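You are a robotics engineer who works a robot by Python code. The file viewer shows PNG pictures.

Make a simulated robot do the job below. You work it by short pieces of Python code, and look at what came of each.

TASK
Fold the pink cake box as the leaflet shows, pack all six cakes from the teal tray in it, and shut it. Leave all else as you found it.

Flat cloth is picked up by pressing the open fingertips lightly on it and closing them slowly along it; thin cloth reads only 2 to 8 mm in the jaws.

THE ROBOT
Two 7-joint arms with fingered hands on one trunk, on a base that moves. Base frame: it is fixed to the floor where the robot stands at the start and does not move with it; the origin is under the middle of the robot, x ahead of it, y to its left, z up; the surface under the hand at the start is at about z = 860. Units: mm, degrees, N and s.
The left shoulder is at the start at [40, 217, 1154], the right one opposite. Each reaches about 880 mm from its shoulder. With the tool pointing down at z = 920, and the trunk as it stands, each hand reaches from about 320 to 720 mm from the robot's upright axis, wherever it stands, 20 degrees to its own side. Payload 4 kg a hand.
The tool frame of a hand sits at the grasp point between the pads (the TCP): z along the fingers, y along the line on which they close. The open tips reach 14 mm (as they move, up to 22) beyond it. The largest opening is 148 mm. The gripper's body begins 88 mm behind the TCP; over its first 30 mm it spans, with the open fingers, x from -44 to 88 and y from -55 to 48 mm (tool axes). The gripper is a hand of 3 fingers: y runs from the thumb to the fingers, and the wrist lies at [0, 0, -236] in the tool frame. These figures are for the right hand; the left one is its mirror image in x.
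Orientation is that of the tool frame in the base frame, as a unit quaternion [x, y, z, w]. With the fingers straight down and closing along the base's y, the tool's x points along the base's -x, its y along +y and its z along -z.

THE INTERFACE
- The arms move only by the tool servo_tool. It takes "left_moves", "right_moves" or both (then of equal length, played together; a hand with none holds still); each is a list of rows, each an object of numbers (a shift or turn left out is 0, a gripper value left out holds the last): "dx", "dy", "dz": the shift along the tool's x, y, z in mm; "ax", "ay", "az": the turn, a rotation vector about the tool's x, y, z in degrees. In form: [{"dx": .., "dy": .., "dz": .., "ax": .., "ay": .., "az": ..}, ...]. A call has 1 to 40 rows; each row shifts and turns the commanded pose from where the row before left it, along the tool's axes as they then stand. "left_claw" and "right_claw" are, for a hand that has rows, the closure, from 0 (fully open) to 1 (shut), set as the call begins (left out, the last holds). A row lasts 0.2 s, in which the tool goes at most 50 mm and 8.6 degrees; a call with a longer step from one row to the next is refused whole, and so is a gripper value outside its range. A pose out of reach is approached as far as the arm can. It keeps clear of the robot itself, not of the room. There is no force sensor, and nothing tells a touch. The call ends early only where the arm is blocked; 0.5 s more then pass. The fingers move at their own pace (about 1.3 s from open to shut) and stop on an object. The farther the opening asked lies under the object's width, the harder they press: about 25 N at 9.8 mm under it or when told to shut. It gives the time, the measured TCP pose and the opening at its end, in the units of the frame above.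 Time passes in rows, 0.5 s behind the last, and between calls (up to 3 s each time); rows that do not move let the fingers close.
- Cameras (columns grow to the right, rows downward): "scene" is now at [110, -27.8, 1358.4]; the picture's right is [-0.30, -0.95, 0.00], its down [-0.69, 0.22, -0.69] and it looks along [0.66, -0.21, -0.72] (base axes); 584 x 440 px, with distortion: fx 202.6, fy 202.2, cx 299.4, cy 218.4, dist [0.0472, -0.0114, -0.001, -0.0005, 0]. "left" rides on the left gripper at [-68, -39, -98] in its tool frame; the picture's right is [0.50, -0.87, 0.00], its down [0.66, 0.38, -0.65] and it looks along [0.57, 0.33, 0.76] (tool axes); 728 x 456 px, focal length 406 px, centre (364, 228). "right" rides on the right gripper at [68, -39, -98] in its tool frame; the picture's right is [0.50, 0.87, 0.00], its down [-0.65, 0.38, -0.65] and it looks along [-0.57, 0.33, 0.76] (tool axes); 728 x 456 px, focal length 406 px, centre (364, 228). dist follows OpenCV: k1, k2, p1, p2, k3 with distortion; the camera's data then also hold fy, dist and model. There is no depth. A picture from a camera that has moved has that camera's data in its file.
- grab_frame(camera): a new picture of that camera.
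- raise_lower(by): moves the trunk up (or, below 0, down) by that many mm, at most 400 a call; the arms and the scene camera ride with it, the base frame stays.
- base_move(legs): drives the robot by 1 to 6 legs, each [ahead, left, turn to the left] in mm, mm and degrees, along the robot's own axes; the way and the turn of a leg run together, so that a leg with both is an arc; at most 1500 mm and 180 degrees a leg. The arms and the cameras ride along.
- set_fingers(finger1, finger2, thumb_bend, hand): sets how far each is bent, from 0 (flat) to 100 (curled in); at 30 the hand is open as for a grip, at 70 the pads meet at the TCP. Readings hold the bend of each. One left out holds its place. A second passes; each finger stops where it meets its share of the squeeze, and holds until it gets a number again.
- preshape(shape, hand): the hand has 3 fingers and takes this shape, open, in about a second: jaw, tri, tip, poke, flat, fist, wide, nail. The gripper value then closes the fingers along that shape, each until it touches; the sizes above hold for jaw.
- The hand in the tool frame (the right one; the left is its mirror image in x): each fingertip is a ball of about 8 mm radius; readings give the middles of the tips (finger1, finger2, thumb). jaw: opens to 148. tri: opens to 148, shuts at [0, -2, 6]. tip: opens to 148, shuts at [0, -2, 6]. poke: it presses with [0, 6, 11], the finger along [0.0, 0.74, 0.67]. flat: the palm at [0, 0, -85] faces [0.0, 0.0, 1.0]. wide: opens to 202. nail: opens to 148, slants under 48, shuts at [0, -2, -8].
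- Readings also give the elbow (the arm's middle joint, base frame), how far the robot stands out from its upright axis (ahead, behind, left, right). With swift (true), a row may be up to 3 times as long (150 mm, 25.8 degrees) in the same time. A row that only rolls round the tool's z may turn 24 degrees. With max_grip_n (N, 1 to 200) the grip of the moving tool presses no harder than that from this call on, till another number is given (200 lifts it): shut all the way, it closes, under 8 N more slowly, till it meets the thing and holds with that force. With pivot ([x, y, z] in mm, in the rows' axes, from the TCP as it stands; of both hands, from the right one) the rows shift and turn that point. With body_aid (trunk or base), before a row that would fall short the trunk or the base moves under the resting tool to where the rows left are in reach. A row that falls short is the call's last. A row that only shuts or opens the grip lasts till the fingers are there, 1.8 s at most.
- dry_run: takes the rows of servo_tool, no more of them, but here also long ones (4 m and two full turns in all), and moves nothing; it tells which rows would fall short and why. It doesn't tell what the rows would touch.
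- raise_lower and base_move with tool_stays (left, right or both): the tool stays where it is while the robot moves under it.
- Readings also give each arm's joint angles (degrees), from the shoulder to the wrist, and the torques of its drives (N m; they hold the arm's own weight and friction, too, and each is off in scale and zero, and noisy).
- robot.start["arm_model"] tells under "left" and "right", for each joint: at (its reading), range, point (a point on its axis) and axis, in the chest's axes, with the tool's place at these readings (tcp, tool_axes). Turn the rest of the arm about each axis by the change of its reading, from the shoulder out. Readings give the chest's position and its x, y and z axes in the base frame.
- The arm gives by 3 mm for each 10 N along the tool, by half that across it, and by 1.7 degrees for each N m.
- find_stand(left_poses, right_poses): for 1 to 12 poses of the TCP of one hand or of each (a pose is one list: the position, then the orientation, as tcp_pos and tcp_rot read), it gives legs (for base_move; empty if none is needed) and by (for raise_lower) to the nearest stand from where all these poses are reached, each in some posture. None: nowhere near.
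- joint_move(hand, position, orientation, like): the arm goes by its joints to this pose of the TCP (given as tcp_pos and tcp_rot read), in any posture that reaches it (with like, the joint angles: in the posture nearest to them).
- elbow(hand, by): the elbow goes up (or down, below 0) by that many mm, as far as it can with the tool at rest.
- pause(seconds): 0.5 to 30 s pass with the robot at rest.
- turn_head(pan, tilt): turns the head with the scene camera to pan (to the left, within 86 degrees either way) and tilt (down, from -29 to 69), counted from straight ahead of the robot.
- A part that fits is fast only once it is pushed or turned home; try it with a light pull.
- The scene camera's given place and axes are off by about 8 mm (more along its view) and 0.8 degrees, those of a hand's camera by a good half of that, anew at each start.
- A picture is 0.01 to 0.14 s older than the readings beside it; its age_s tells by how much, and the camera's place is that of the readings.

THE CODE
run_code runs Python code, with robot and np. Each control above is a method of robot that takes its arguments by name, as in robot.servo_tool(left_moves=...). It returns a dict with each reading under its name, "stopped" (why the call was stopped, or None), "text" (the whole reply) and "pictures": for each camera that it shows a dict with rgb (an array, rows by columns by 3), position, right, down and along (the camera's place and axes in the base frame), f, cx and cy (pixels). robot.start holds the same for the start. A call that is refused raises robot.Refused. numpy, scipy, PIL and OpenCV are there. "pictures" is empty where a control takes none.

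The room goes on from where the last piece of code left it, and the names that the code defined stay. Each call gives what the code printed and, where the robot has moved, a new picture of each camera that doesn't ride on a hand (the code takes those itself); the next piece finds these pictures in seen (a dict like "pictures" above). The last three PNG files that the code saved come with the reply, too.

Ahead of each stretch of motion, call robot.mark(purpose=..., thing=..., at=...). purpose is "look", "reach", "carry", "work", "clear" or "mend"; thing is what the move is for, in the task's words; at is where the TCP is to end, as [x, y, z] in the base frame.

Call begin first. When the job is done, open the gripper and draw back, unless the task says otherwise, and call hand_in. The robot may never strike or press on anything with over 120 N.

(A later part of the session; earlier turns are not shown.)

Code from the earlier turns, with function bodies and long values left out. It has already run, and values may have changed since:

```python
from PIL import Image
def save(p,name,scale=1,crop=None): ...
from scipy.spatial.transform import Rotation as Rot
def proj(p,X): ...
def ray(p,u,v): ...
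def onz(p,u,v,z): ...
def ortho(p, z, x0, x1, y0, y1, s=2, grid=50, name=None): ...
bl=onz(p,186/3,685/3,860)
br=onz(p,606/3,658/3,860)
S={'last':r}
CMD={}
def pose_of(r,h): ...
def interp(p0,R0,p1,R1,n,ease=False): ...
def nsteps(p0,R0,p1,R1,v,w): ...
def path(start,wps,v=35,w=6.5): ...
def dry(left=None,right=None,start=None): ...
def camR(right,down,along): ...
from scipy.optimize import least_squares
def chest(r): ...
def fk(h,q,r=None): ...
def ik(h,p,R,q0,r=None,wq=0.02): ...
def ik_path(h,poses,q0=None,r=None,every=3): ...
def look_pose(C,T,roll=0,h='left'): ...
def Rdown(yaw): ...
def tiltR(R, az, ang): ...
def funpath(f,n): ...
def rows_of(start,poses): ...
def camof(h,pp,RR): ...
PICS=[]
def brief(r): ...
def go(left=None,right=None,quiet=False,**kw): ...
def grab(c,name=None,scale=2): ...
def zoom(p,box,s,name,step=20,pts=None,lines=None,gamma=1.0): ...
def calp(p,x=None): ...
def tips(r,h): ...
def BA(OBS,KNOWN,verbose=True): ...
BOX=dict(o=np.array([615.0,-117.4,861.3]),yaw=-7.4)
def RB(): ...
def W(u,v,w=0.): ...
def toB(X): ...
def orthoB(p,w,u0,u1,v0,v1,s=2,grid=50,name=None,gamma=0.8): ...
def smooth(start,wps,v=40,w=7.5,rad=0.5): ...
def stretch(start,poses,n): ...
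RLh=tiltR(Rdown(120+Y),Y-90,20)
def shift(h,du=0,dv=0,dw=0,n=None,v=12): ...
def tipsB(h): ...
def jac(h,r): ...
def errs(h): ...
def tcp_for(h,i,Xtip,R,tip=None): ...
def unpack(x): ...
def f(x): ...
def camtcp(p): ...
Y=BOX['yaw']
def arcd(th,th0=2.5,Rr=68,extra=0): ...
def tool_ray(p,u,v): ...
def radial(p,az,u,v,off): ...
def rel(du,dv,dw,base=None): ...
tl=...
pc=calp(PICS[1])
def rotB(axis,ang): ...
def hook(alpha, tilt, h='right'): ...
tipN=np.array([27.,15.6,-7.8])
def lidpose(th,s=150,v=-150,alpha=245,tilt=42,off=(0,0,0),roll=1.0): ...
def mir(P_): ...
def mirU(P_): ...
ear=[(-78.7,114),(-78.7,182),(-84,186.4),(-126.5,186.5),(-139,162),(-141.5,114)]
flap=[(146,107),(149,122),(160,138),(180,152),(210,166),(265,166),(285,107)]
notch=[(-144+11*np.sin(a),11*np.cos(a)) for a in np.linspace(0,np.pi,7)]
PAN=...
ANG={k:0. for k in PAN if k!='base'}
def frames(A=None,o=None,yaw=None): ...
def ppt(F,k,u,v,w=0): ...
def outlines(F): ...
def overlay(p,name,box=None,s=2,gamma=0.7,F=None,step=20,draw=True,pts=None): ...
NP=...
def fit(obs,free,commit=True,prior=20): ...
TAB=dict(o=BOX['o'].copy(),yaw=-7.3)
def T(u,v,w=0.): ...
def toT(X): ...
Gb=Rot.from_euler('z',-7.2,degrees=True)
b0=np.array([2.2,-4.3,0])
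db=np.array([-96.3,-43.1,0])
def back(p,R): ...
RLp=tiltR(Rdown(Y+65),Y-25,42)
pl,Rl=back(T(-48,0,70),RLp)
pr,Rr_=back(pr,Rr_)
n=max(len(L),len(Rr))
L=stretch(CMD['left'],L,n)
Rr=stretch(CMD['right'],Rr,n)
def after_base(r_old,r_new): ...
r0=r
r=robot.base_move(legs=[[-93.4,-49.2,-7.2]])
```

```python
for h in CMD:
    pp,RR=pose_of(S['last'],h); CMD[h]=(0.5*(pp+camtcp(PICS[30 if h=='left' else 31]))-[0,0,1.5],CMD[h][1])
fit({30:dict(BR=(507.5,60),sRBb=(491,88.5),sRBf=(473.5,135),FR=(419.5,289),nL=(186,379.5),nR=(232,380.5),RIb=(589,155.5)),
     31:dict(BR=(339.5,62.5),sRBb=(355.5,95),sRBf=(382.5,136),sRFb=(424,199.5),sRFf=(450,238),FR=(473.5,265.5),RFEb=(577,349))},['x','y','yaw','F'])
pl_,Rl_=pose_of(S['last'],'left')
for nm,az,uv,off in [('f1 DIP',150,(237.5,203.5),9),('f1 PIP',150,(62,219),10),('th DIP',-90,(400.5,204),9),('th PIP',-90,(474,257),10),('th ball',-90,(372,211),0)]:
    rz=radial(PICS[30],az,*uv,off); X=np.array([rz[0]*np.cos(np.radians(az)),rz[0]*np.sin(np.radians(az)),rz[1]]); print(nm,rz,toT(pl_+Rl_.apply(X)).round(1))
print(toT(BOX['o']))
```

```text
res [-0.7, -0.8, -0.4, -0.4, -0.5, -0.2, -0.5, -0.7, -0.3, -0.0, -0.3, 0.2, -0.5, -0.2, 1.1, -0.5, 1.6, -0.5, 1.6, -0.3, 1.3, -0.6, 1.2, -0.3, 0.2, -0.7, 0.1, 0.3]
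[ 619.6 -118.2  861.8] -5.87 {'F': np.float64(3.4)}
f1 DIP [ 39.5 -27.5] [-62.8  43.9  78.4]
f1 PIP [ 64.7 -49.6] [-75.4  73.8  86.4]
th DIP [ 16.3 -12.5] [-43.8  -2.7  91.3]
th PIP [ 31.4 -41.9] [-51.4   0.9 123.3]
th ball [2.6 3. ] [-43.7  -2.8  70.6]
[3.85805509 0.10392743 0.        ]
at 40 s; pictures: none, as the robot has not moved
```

```python
def shiftT(h,du=0,dv=0,dw=0,n=None,v=12):
    p,R=CMD[h]; p1=p+(T(du,dv,dw)-T(0,0,0)); n=n or max(1,int(np.ceil(np.linalg.norm(p1-p)/v)))
    return interp(p,R,p1,R,n,ease=True)
def tipsT(h): return toT(tips(S['last'],h)).round(1)
tipP=np.array([-0.3,3.5,5.0]); ERL=np.array([0,1,1.5])
pl=T(-48,0,10.3-2.5)-RLp.apply(tipP)-ERL
robot.mark(purpose="reach",thing="pink cake box",at=pl.tolist())
r=go(left=smooth(CMD['left'],[(pl+[0,0,12],RLp,18),(pl,RLp,6)]))
print(tipsT('left'),r['left_fingertips'],r['left_joint torques'])
robot.mark(purpose="work",thing="pink cake box",at=(pl+T(-45,-22,0)-T(0,0,0)).tolist())
r=go(left=shiftT('left',-45,-22,0,n=5))
print(tipsT('left'),r['left_fingertips'],r['left_joint torques'])
overlay(grab('left'),'a.png'); overlay(grab('scene'),'c.png',(150,80,450,300),5.5);
```

```text
left [ 566.1 -113.6  877.1] err [-1.3 -1.   2.9] [-0.1  0.  -0.1] w 0.0 bend [78.0, 78.0, 90.0] q [73, 22, -81, 89, -156, 72, 28]
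right [ 593.9 -342.5  954.5] err [-2.3  0.2  2. ] [ 0.1  0.1 -0.4] w 46.9 bend [62.0, 62.0, 51.0] q [79, 39, -74, 62, -88, 61, -15]
[[-67.7  24.6  32.8]
 [-82.7  -4.4  32.3]
 [-45.9  -3.2  10.4]] [[-16.6, 8.7, -31.5], [16.0, 10.1, -31.9], [-0.7, 0.3, 6.3]] [14.35, 0.27, 6.76, 1.7, -0.73, -0.2, 0.09]
left [ 517.6 -129.4  875.2] err [-2.4 -0.7  1. ] [ 0.  -0.1 -0.2] w 0.0 bend [78.0, 78.0, 90.0] q [73, 22, -84, 99, -163, 79, 35]
right [ 593.9 -342.6  954.5] err [-2.3  0.1  2. ] [ 0.1  0.1 -0.4] w 46.9 bend [62.0, 62.0, 51.0] q [79, 39, -74, 62, -88, 61, -15]
[[-113.8    2.7   31. ]
 [-128.9  -26.2   30.3]
 [ -92.   -25.     8.5]] [[-16.6, 8.7, -31.5], [16.0, 10.1, -31.9], [-0.7, 0.3, 6.3]] [13.25, -0.36, 6.24, 1.66, -0.79, -0.12, 0.02]
pic left 33
pic scene 34
at 44 s; pictures: scene, a.png, c.png
```

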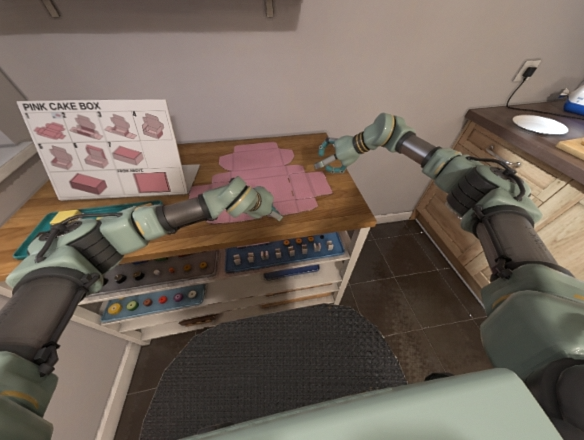

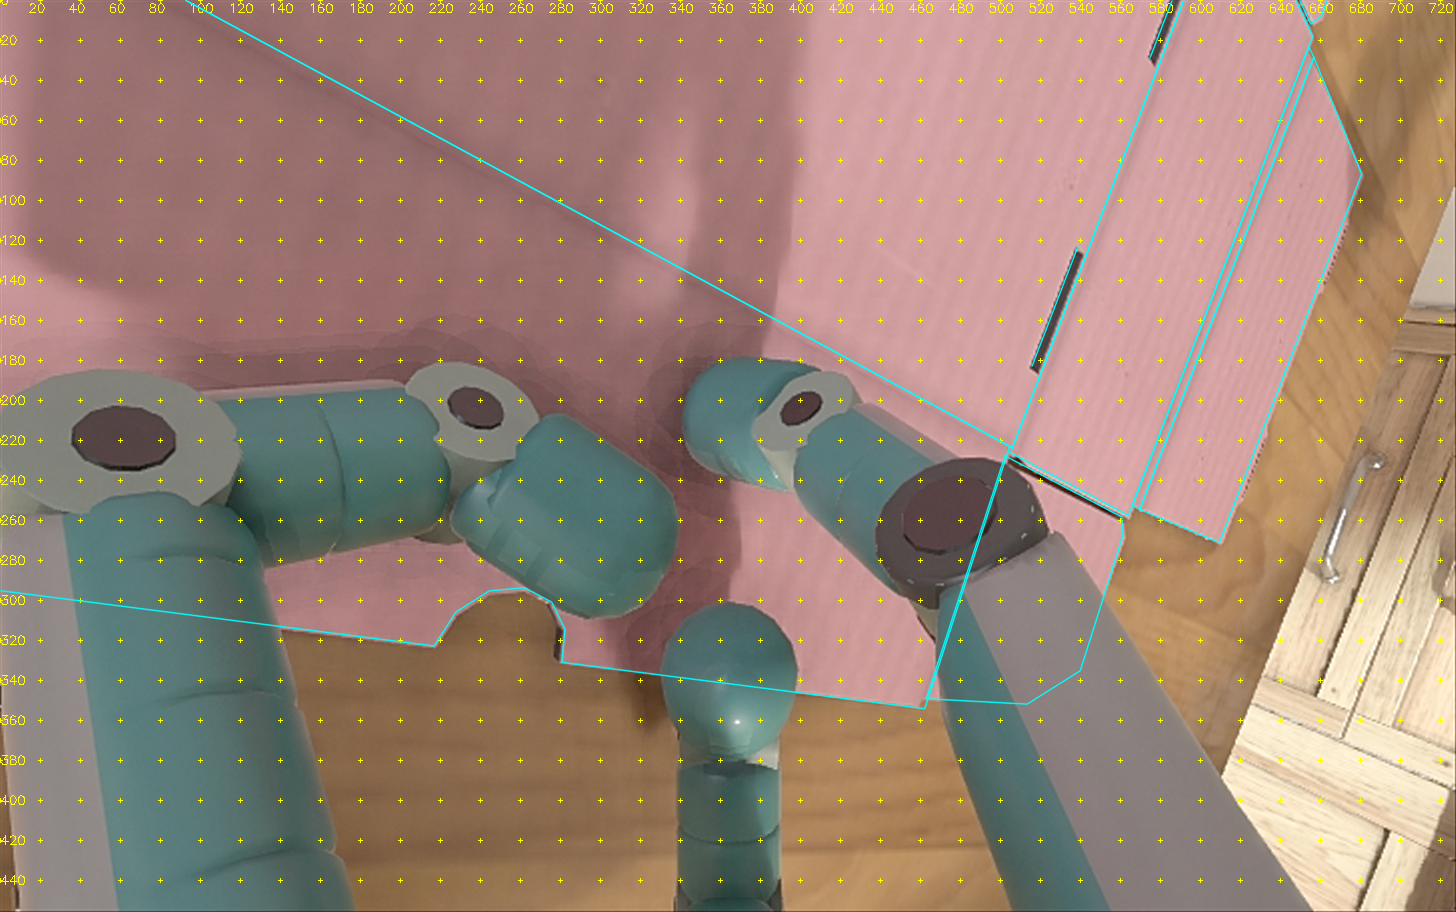

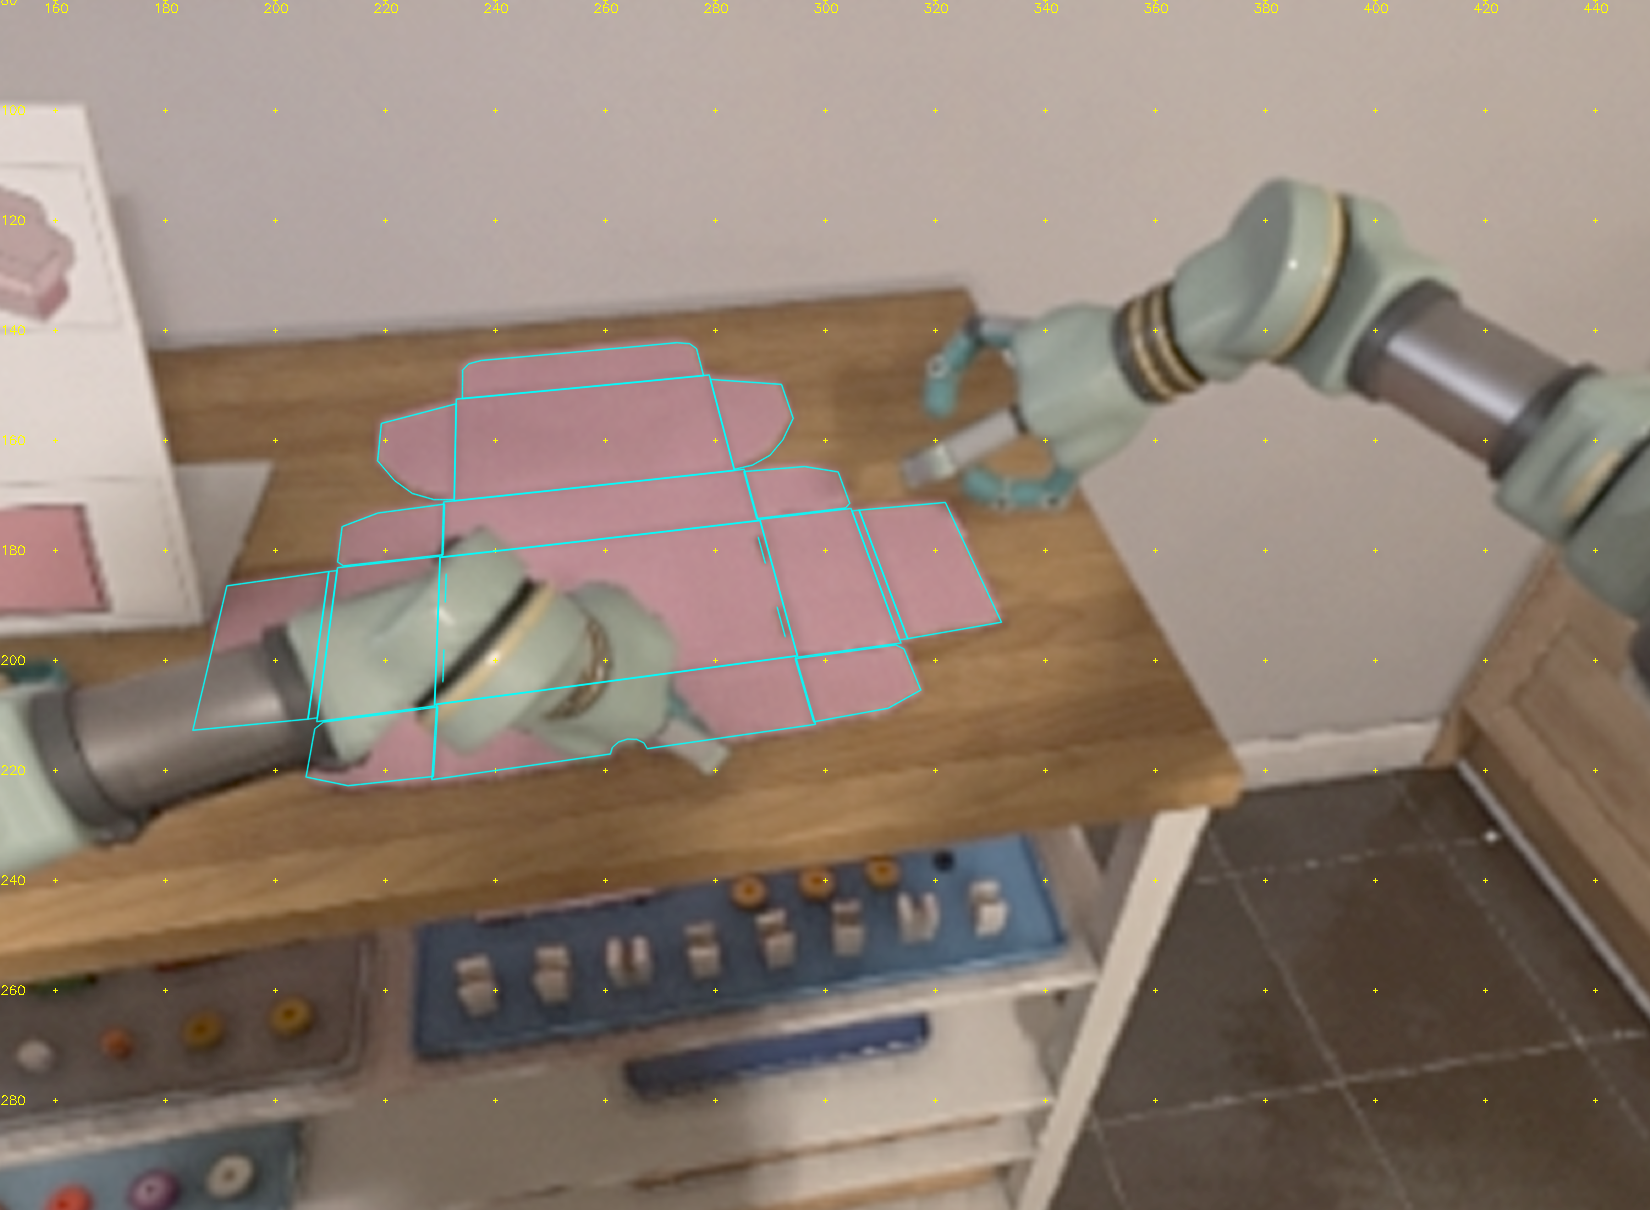

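```python
def force(h,t1,t0,r=None):
    r=r or S['last']; J=jac(h,r); d=np.array(t1)-np.array(t0); Wt=np.diag([1,1,1,1,2.5,2.5,1])
    return toT(TAB['o']+np.linalg.lstsq(Wt@J[:3].T,-Wt@d,rcond=None)[0]).round(1)
RLp2=tiltR(Rdown(Y+50),Y-40,40)
pl=T(-48,0,10.3-2.5-4)-RLp2.apply(tipP)-ERL
L=smooth(CMD['left'],[(CMD['left'][0]+[8,3,8],RLp,10),(pl+[0,0,12],RLp2,18),(pl,RLp2,5)])
drag=interp(pl,RLp2,pl+T(-190,-25,0)-T(0,0,0),RLp2,12)
ik_path('left',L+drag,every=4); dry(L+drag)
robot.mark(purpose="mend",thing="pink cake box",at=pl.tolist())
r=go(left=L)
print(tipsT('left'),r['left_fingertips'],r['left_joint torques'],force('left',r['left_joint torques'],[14.35, 0.27, 6.76, 1.7, -0.73, -0.2, 0.09]))
p=grab('left'); overlay(p,'a.png'); print(toT(camtcp(p)),toT(CMD['left'][0]))
```

```text
0 [  73.   21.  -83.   97. -161.   77.   34.] 0.0 [ 319.  227. 1051.]
4 [  74.   23.  -80.   82. -136.   63.    5.] 0.0 [ 319.  237. 1059.]
8 [  72.   25.  -80.   90. -142.   65.   11.] 0.0 [ 313.  251. 1051.]
12 [  71.   28.  -82.  106. -152.   72.   22.] 0.0 [ 306.  271. 1045.]
16 [  70.   29.  -85.  119. -162.   81.   30.] 0.0 [ 302.  277. 1039.]
18 [  78.   29.  -97.  125. -164.   78.   45.] 0.0 [ 315.  273. 1080.]
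every row is in reach
left fingertips at the last pose, as now bent (base frame): [[368.0, -82.0, 890.0], [343.0, -104.0, 890.0], [377.0, -117.0, 867.0]]
left [ 566.7 -112.6  874.6] err [-0.9 -0.1  4.4] [-0.1 -0.5 -0.3] w 0.0 bend [78.0, 78.0, 90.0] q [74, 24, -80, 84, -137, 62, 6]
right [ 593.5 -342.4  955. ] err [-2.7  0.3  2.5] [-0.   0.  -0.5] w 46.9 bend [62.0, 62.0, 51.0] q [79, 39, -74, 62, -88, 61, -15]
[[-59.3  29.   31.2]
 [-81.4   5.   30.5]
 [-46.   -3.    7.8]] [[-16.6, 8.7, -31.5], [16.0, 10.1, -31.9], [-0.7, 0.3, 6.3]] [13.14, 0.26, 5.45, 0.78, -0.18, -0.13, -0.07] [-0.2  0.6  2.6]
pic left 35
[-49.73514856  -1.89265308  11.44139948] [-48.47390675  -0.87924179   8.37997885]
at 45 s; pictures: scene, a.png
```

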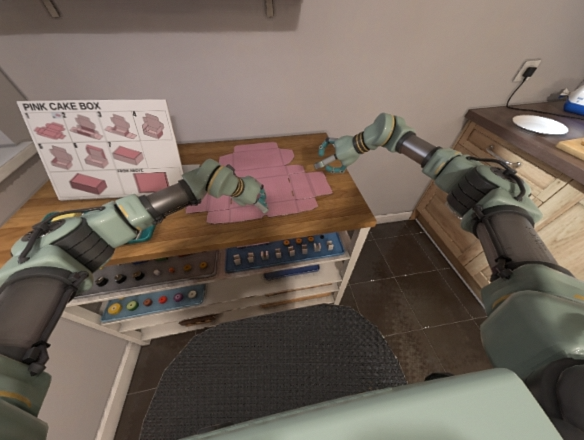

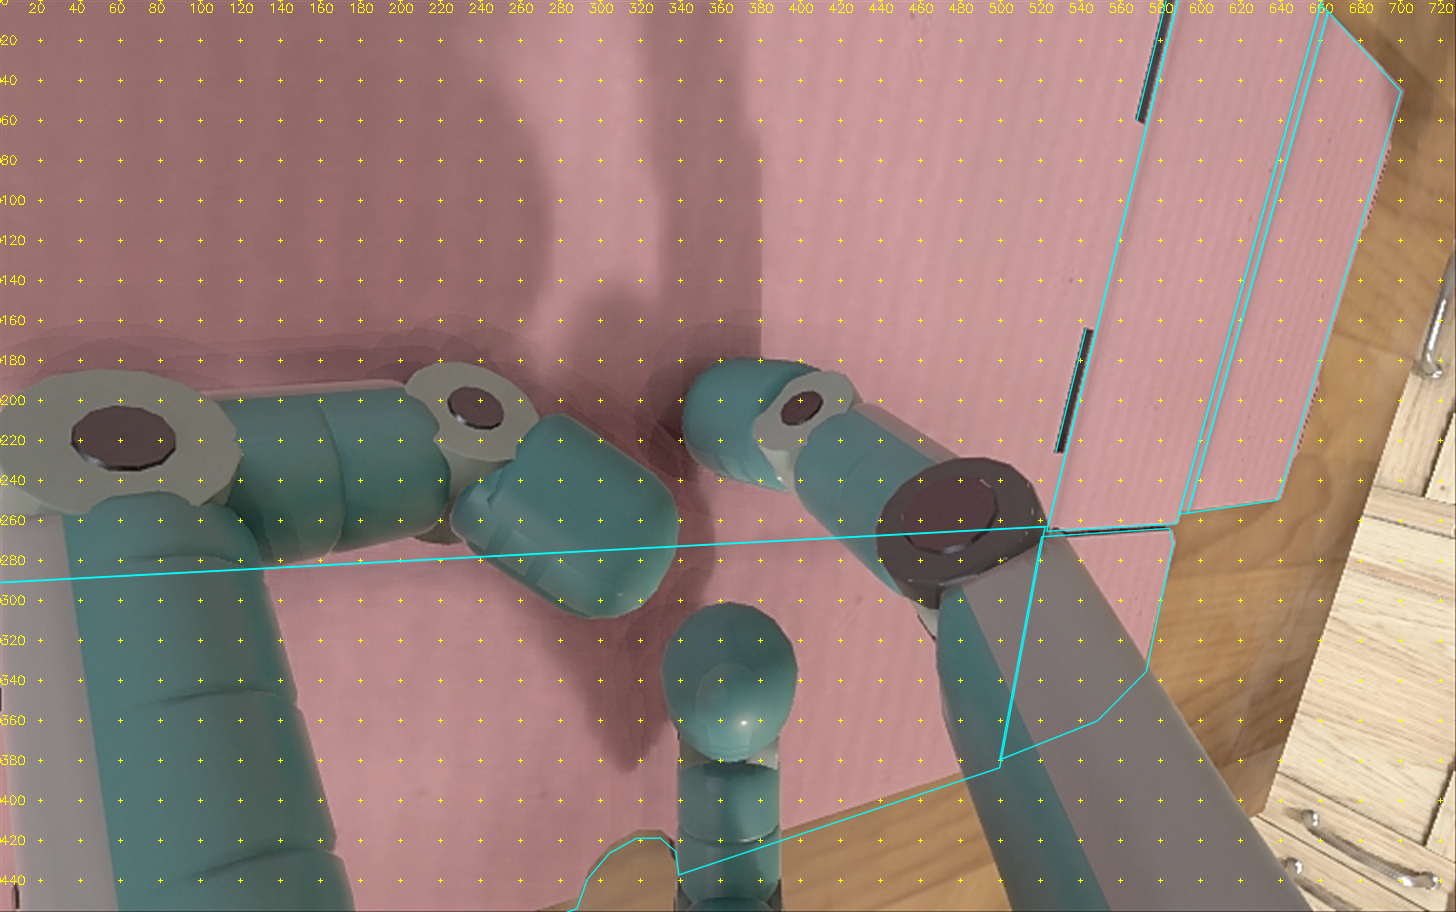

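```python
p_=CMD['left'][0]
def dT(u,v,w): return T(u,v,w)-T(0,0,0)
L=path(CMD['left'],[(p_+dT(-1,-1,-2.5),RLp2),(p_+dT(-8,-6,-2.5),RLp2),(p_+dT(-45,-22,-2),RLp2,11)])
robot.mark(purpose="work",thing="pink cake box",at=L[-1][0].tolist())
r=go(left=L)
print(tipsT('left'),r['left_fingertips'],r['left_joint torques'],force('left',r['left_joint torques'],[13.25,-0.36,6.24,1.66,-0.18,-0.12,0.02]))
p=grab('left'); overlay(p,'a.png'); print(toT(camtcp(p)),toT(CMD['left'][0]))
```

```text
left [ 520.4 -130.7  875.2] err [ 0.2 -2.1  7. ] [-0.3 -0.6 -0.2] w 0.0 bend [78.0, 78.0, 89.0] q [73, 24, -82, 94, -146, 67, 16]
right [ 593.8 -342.5  954.6] err [-2.4  0.2  2.1] [ 0.1  0.1 -0.4] w 46.9 bend [62.0, 62.0, 51.0] q [79, 39, -74, 62, -88, 61, -15]
[[-103.     5.2   31.7]
 [-125.1  -18.8   31. ]
 [ -89.   -28.4    9.2]] [[-16.6, 8.7, -31.5], [16.0, 10.1, -31.9], [0.1, -1.3, 6.6]] [10.71, -0.31, 4.15, 1.35, 0.69, 0.46, 0.03] [ 2.1 -0.3  3.8]
pic left 36
[-93.84496029 -23.26290065  11.52647172] [-93.47390675 -22.87924179   6.37997885]
at 47 s; pictures: scene, a.png
```

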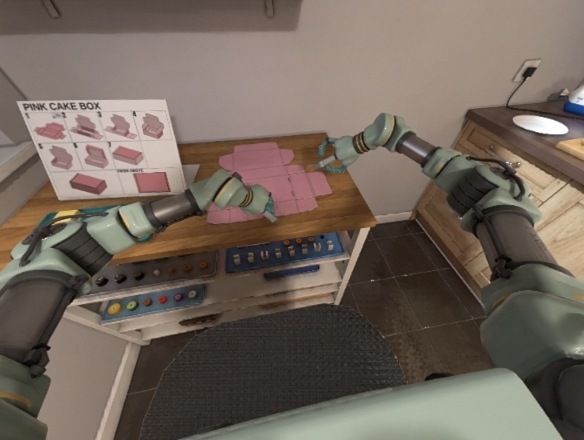

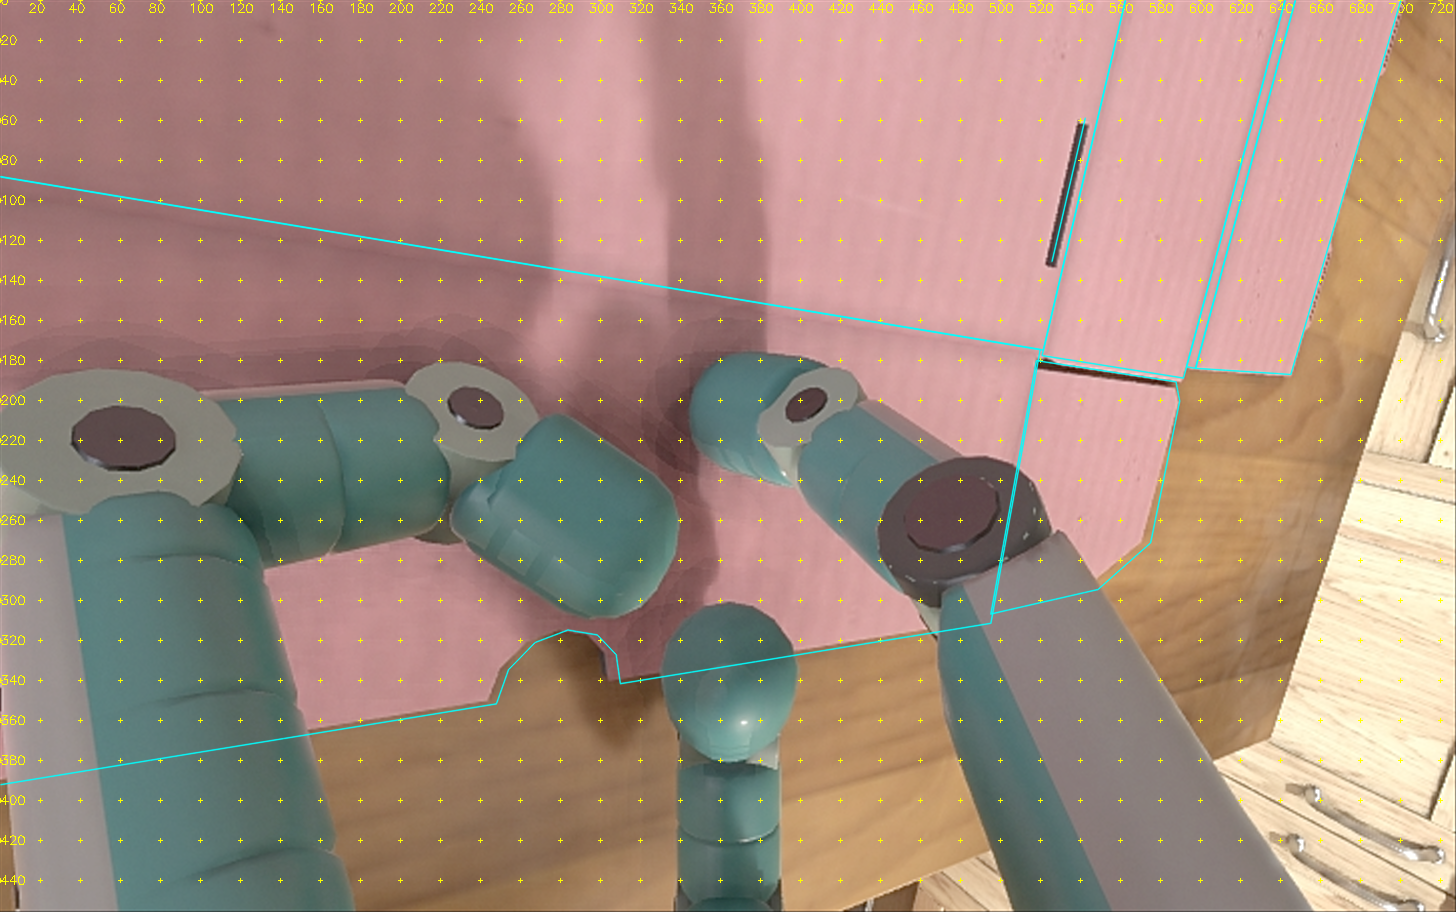

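```python
pa=grab('right')
robot.mark(purpose="clear",thing="pink cake box",at=(CMD['left'][0]+dT(20,30,45)).tolist())
r=go(left=smooth(CMD['left'],[(CMD['left'][0]+dT(3,3,15),RLp2,15),(CMD['left'][0]+dT(20,30,45),RLp2,25)]))
pb=grab('right')
ims=[zoom(q,(410,290,620,365),7,None,step=10,gamma=0.7) for q in (PICS[31],pa,pb)]
Image.fromarray(np.vstack(ims)).save('a.png')
print(force('right',[20.79,0.93,8.38,0.57,-1.22,-0.89,0.14],[20.22,0.44,7.48,0.84,-0.17,-0.06,0.09],PICS[26]['r']))
```

```text
pic right 37
left [ 541.9 -102.9  915.6] err [-1.9 -1.5  2.4] [-0.2 -0.  -0.1] w 0.0 bend [78.0, 78.0, 90.0] q [77, 27, -80, 93, -138, 68, 10]
right [ 594.  -342.5  954.5] err [-2.2  0.2  2. ] [ 0.1  0.1 -0.4] w 46.9 bend [62.0, 62.0, 51.0] q [79, 39, -74, 62, -88, 61, -15]
pic right 38
[-4.5 -0.9  0.9]
at 49 s; pictures: scene, a.png
```

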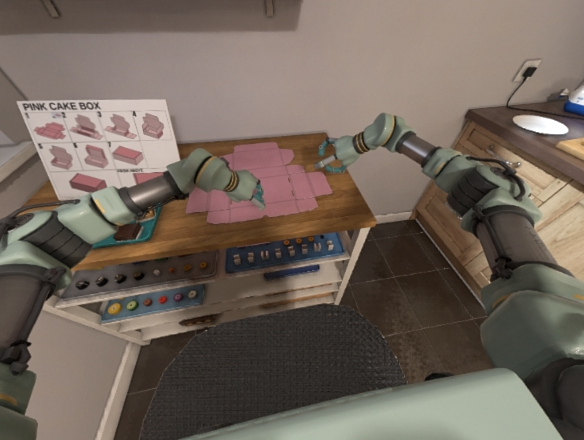

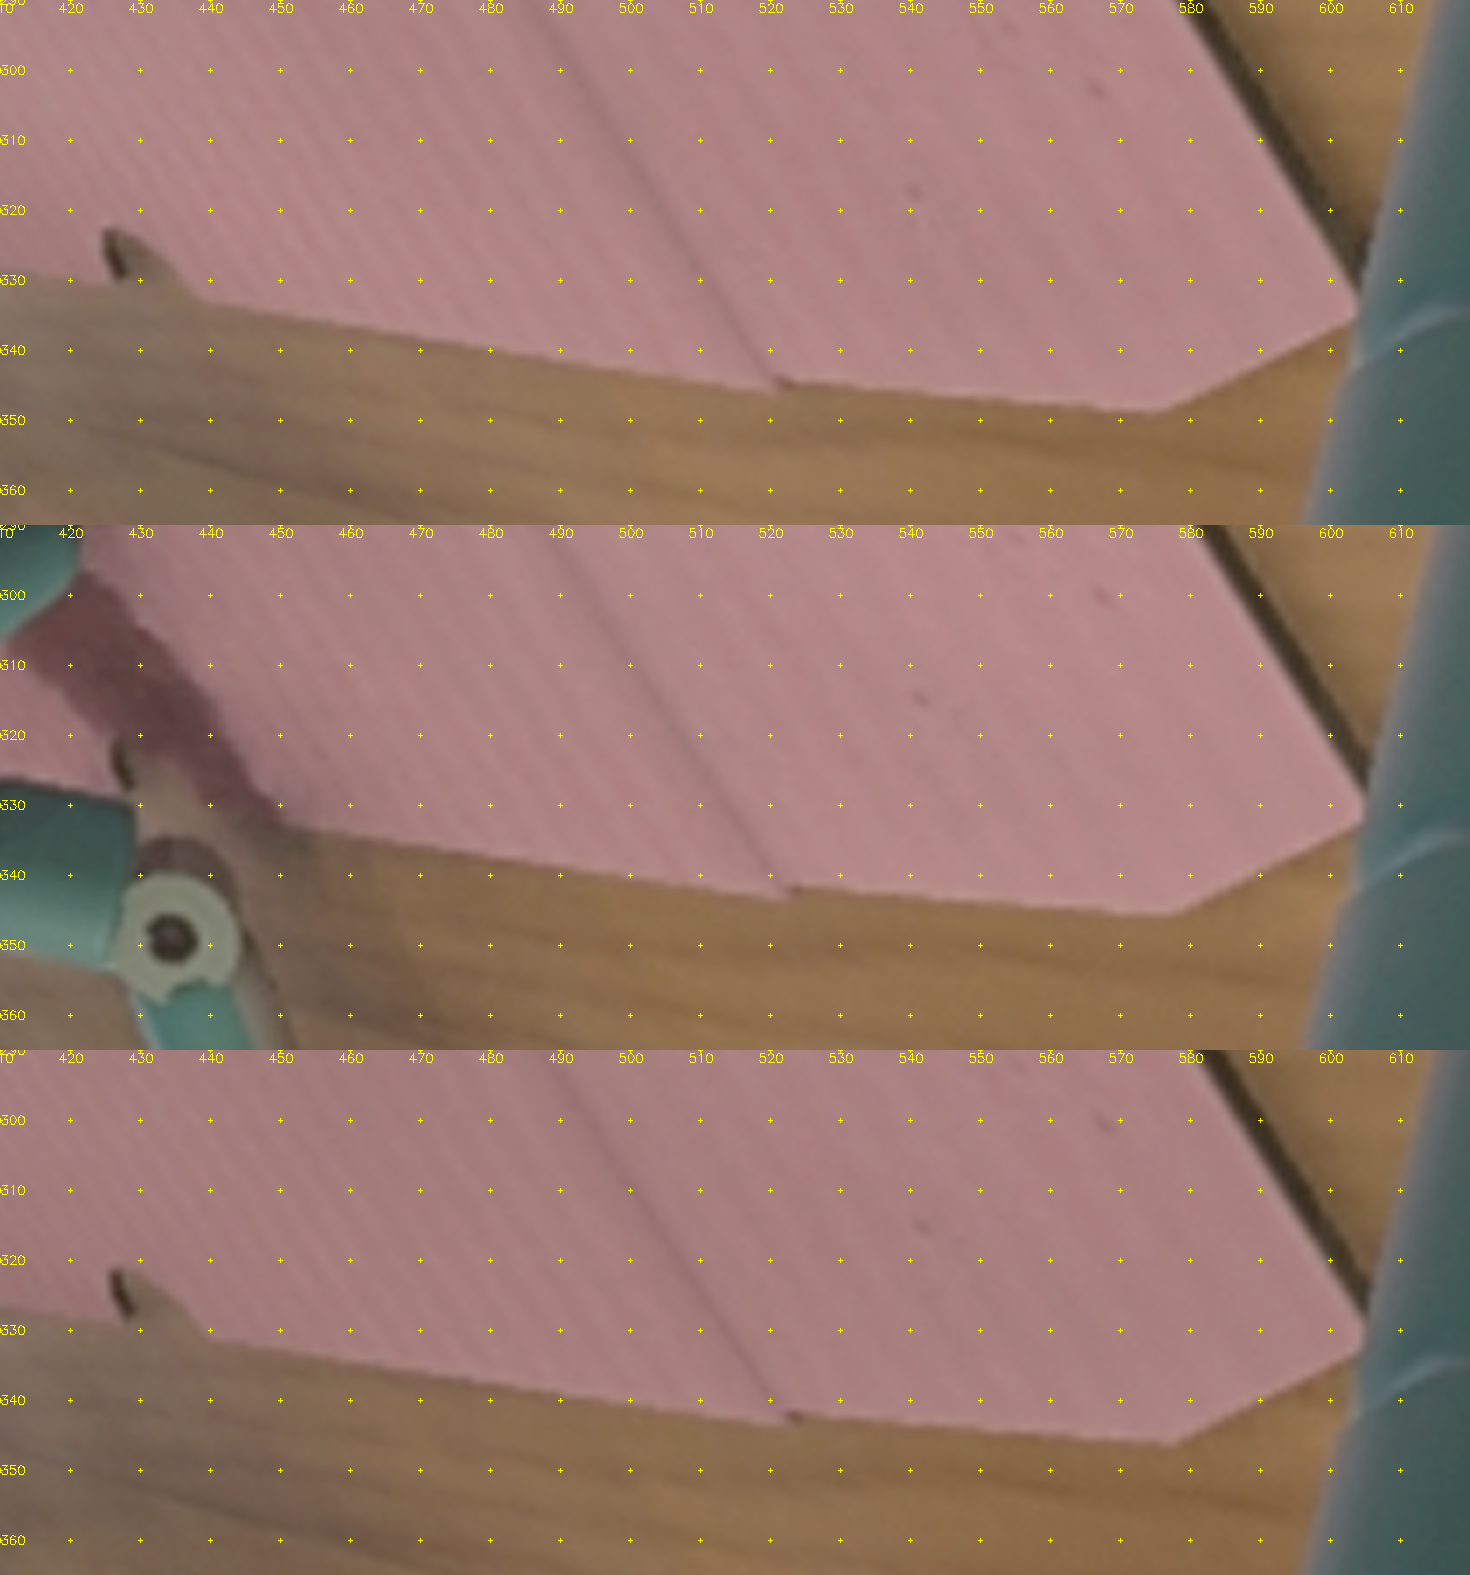

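```python
ANG['F']=0.3
YT=TAB['yaw']
def pokeR(az,lean,spin=0):
    """fingers point toward table azimuth az, leaning by lean from the vertical; spin 0: thumb on the upper side, 180: thumb lowest"""
    return tiltR(Rdown(YT+az+90+spin),YT+az,lean)
tipP=np.array([0,0,5.5])
# hand model: capsules in the tool frame
def fing(az,pts): return [np.array([r_*np.cos(np.radians(az)),r_*np.sin(np.radians(az)),z_]) for r_,z_ in pts]
SH={'poke':dict(th=[(0,5),(16,-12),(31,-42),(40,-92)],f=[(18,-30),(39.5,-27.5),(65,-50),(42,-92)]),
    'nail46':dict(th=[(30,-8),(49,-17),(63,-47),(42,-92)],f=[(30,-8),(49,-17),(63,-47),(42,-92)])}
def jaw(op):
    r_=op/2+8; s=(82-r_)/52.
    return dict(th=[(r_,6),(75.5-36.5*s,-16.5),(64-7*s,-47+2*s),(42,-92)],f=[(r_,6),(75.5-31*s,-16.5+4*min(s,1)),(64-9*s,-47+3*s),(42,-92)])
def spheres(h,p,R,sh='poke'):
    sh=SH[sh] if isinstance(sh,str) else sh; out=[]; m=1 if h=='right' else -1
    for az,k,nm in [(-90,'th','th'),(30,'f','f1'),(150,'f','f2')]:
        P_=fing(az,sh[k])
        for j,(a,b,ra,rb) in enumerate(zip(P_[:-1],P_[1:],(8.5,8.5,9.5),(8.5,9.5,11))):
            for s in np.linspace(0,1,5 if j<2 else 7): out.append((nm+str(j),(a+(b-a)*s)*[m,1,1],ra+(rb-ra)*s))
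        for z_,r_,ra in [(-103,36,17),(-122,26,20)]: out.append(('palm',fing(az,[(r_,z_)])[0]*[m,1,1],ra))
    out+=[('palm',np.array([0,0,-118.]),32),('wrist',np.array([0,0,-150.]),36),('wrist',np.array([0,0,-185.]),40),('wrist',np.array([0,0,-236.]),55)]
    out+=[('cam',np.array([78*m,-45,-110.]),19),('cam',np.array([55*m,-32,-115.]),14)]
    return [a[0] for a in out],p+R.apply(np.array([a[1] for a in out])),np.array([a[2] for a in out])
from matplotlib.path import Path as MP
def polydist(q,poly):
    poly=np.array(poly,float); a=poly; b=np.roll(poly,-1,0); d=b-a
    t=np.clip(((q[:,None]-a)*d).sum(-1)/((d*d).sum(-1)+1e-9),0,1); e=np.linalg.norm(q[:,None]-a-t[...,None]*d,axis=-1).min(1)
    return np.where(MP(poly).contains_points(q),0,e)
leaf=[np.array(a) for a in (T(27,263,0),T(57,680,0),T(205,669,258),T(175,252,258))]
def clear(h,p,R,sh='poke',F=None,lim=10,skip=()):
    F=F or frames(); nm,C,rad=spheres(h,p,R,sh); out={}
    for k in PAN:
        q=(C-F[k][1])@F[k][0]; d=np.hypot(polydist(q[:,:2],PAN[k][3]),q[:,2]+0.85)-rad-0.85
        for n_,x in zip(nm,d):
            if x<lim and k not in skip: out[(k,n_)]=min(out.get((k,n_),99),round(float(x),1))
    e1=leaf[1]-leaf[0]; e1/=np.linalg.norm(e1); e2=leaf[3]-leaf[0]; L2=np.linalg.norm(e2); e2/=L2
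    q=(C-leaf[0])@np.stack([e1,e2,np.cross(e1,e2)],1); d=np.hypot(polydist(q[:,:2],[(0,0),(418,0),(418,L2),(0,L2)]),q[:,2])-rad
    if d.min()<max(lim,25): out[('leaflet',nm[d.argmin()])]=round(float(d.min()),1)
    q=toT(C); d=np.hypot(np.maximum(q[:,2]+1.7,0),np.hypot(np.maximum(-217-q[:,0],0),np.maximum(-362-q[:,1],0)))-rad
    for n_,x in zip(nm,d):
        if x<lim: out[('table',n_)]=min(out.get(('table',n_),99),round(float(x),1))
    return out
def at(Xtip,R,tip=None): return (np.array(Xtip)-R.apply(tipP if tip is None else tip),R)
for azl,lean in [(20,42),(15,45)]:
    Rl_=pokeR(azl,lean); print(clear('left',*at(T(100,202,7),Rl_)))
    for u_,v_ in [(100,202),(-107,177)]: print(ik('left',*at(T(u_,v_,7),Rl_),S['last']['left_joint angles']))
Rr_=pokeR(15,44)
for u_,v_ in [(100,-205),(-107,-230)]: print(ik('right',*at(T(u_,v_,7),Rr_),S['last']['right_joint angles']))
```

```text
Traceback (most recent call last):
  File "code40", line 25, in <module>
    from matplotlib.path import Path as MP
ModuleNotFoundError: No module named 'matplotlib'
at 49 s; pictures: none, as the robot has not moved
```

```python
def polydist(q,poly):
    poly=np.array(poly,float); a=poly; b=np.roll(poly,-1,0); d=b-a
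    t=np.clip(((q[:,None]-a)*d).sum(-1)/((d*d).sum(-1)+1e-9),0,1); e=np.linalg.norm(q[:,None]-a-t[...,None]*d,axis=-1).min(1)
    y=q[:,1:2]; cr=((a[:,1]>y)!=(b[:,1]>y))&(q[:,0:1]<a[:,0]+(y-a[:,1])*d[:,0]/(d[:,1]+1e-12))
    return np.where(cr.sum(1)%2==1,0,e)
leaf=[np.array(a) for a in (T(27,263,0),T(57,680,0),T(205,669,258),T(175,252,258))]
def clear(h,p,R,sh='poke',F=None,lim=10,skip=()):
    F=F or frames(); nm,C,rad=spheres(h,p,R,sh); out={}
    for k in PAN:
        q=(C-F[k][1])@F[k][0]; d=np.hypot(polydist(q[:,:2],PAN[k][3]),q[:,2]+0.85)-rad-0.85
        for n_,x in zip(nm,d):
            if x<lim and k not in skip: out[k+':'+n_]=min(out.get(k+':'+n_,99),round(float(x),1))
    e1=leaf[1]-leaf[0]; e1/=np.linalg.norm(e1); e2=leaf[3]-leaf[0]; L2=np.linalg.norm(e2); e2/=L2
    q=(C-leaf[0])@np.stack([e1,e2,np.cross(e1,e2)],1); d=np.hypot(polydist(q[:,:2],[(0,0),(418,0),(418,L2),(0,L2)]),q[:,2])-rad
    if d.min()<max(lim,25): out['leaflet:'+nm[d.argmin()]]=round(float(d.min()),1)
    q=toT(C); d=np.hypot(np.maximum(q[:,2]+1.7,0),np.hypot(np.maximum(-217-q[:,0],0),np.maximum(-362-q[:,1],0)))-rad
    for n_,x in zip(nm,d):
        if x<lim: out['table:'+n_]=min(out.get('table:'+n_,99),round(float(x),1))
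    return out
def at(Xtip,R,tip=None): return (np.array(Xtip)-R.apply(tipP if tip is None else tip),R)
print(toT(tl),toT(bl),toT(br))
for azl,lean in [(20,42),(15,45)]:
    Rl_=pokeR(azl,lean); print(clear('left',*at(T(100,202,7),Rl_)))
    for u_,v_ in [(100,202),(-107,177)]: print(ik('left',*at(T(u_,v_,7),Rl_),S['last']['left_joint angles']))
Rr_=pokeR(15,44)
for u_,v_ in [(100,-205),(-107,-230)]: print(ik('right',*at(T(u_,v_,7),Rr_),S['last']['right_joint angles']))
```

```text
[-606.75055229   63.21587849 -839.8       ] [ 48.82901263 678.15233671  -1.8       ] [ 14.20247815 262.46934835  -1.8       ]
{'eBL:th0': 5.9, 'eBL:f20': 9.9, 'eBL:f21': 9.9, 'oL:f20': 9.8, 'oL:f21': 9.8, 'iL:f10': 9.8, 'iL:f11': 9.8, 'leaflet:f11': 23.3, 'table:th0': 0.6}
(array([  78.67036504,    9.67095407,  -82.19020339,   33.6068786 ,
       -152.91758601,   65.63516236,   38.20410634]), np.float64(0.0232504945627131))
(array([  94.2697068 ,   30.55784717, -116.05187455,  107.27974419,
       -164.        ,   91.5691558 ,   83.86064627]), np.float64(0.039452908142265396))
{'eBL:th0': 5.9, 'eBL:f20': 8.8, 'eBL:f21': 8.8, 'oL:f20': 7.9, 'oL:f21': 7.9, 'iL:f10': 7.9, 'iL:f11': 7.9, 'leaflet:f11': 16.1, 'table:th0': 0.6, 'table:f10': 9.6, 'table:f11': 9.6, 'table:f20': 9.6, 'table:f21': 9.6}
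(array([  76.54814124,   14.46450358,  -80.23918893,   42.90753644,
       -157.104757  ,   63.85381013,   39.13726852]), np.float64(0.013237669474016632))
(array([ 101.66273266,   28.01537347, -129.30418089,  110.21964753,
       -164.        ,   81.17564653,   95.54652137]), np.float64(0.07809404349165397))
(array([  79.05695061,   19.44568325,  -87.14003152,   42.11949906,
       -116.75776461,   44.60641678,    1.00953174]), np.float64(0.01076226558074205))
(array([  62.20366641,   49.48299299,  -71.98038024,  110.54494648,
       -160.4529478 ,   72.47638065,   30.37622417]), np.float64(0.025761550851030126))
at 49 s; pictures: none, as the robot has not moved
```

```python
robot.mark(purpose="reach",thing="pink cake box",at=T(100,201,7).tolist())
r=robot.preshape(shape='poke',hand='right'); S['last']=r
RLa=pokeR(20,42); RRa=pokeR(15,43)
def both(L,Rr,**kw):
    n=max(len(L),len(Rr)); return go(stretch(CMD['left'],L,n),stretch(CMD['right'],Rr,n),**kw)
L=smooth(CMD['left'],[at(T(80,185,45),RLa)+(35,),at(T(98,200,22),RLa)+(15,)])
Rr=smooth(CMD['right'],[at(T(102,-205,22),RRa)])
print([clear('left',*a,lim=3) for a in L])
r=both(L,Rr); print(tipsT('left')[2],tipsT('right')[2],r['right_fingertips'])
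t0={h:r[h+'_joint torques'] for h in CMD}
overlay(grab('left'),'a.png'); overlay(grab('right'),'b.png'); overlay(grab('scene'),'c.png',(150,80,450,300),5.5);
```

```text
[{}, {}, {}, {}, {}, {}, {}, {}, {}, {}, {}, {}]
left [733.6  66.2 891. ] err [-1.2 -1.1  3.1] [-0.3  0.  -0.4] w 0.0 bend [78.0, 78.0, 90.0] q [84, 13, -94, 42, -145, 66, 44]
right [ 685.9 -334.9  889.3] err [-1.3 -0.3  1.5] [-0.1  0.1 -0.4] w 0.2 bend [78.0, 78.0, 90.0] q [82, 21, -90, 45, -116, 47, 3]
[ 96.8 197.8  24.4] [ 101.8 -205.    22.9] [[17.0, 10.2, -32.1], [-16.0, 10.0, -31.7], [-0.2, -0.4, 6.7]]
pic left 39
pic right 40
pic scene 41
at 54 s; pictures: scene, a.png, b.png, c.png
```

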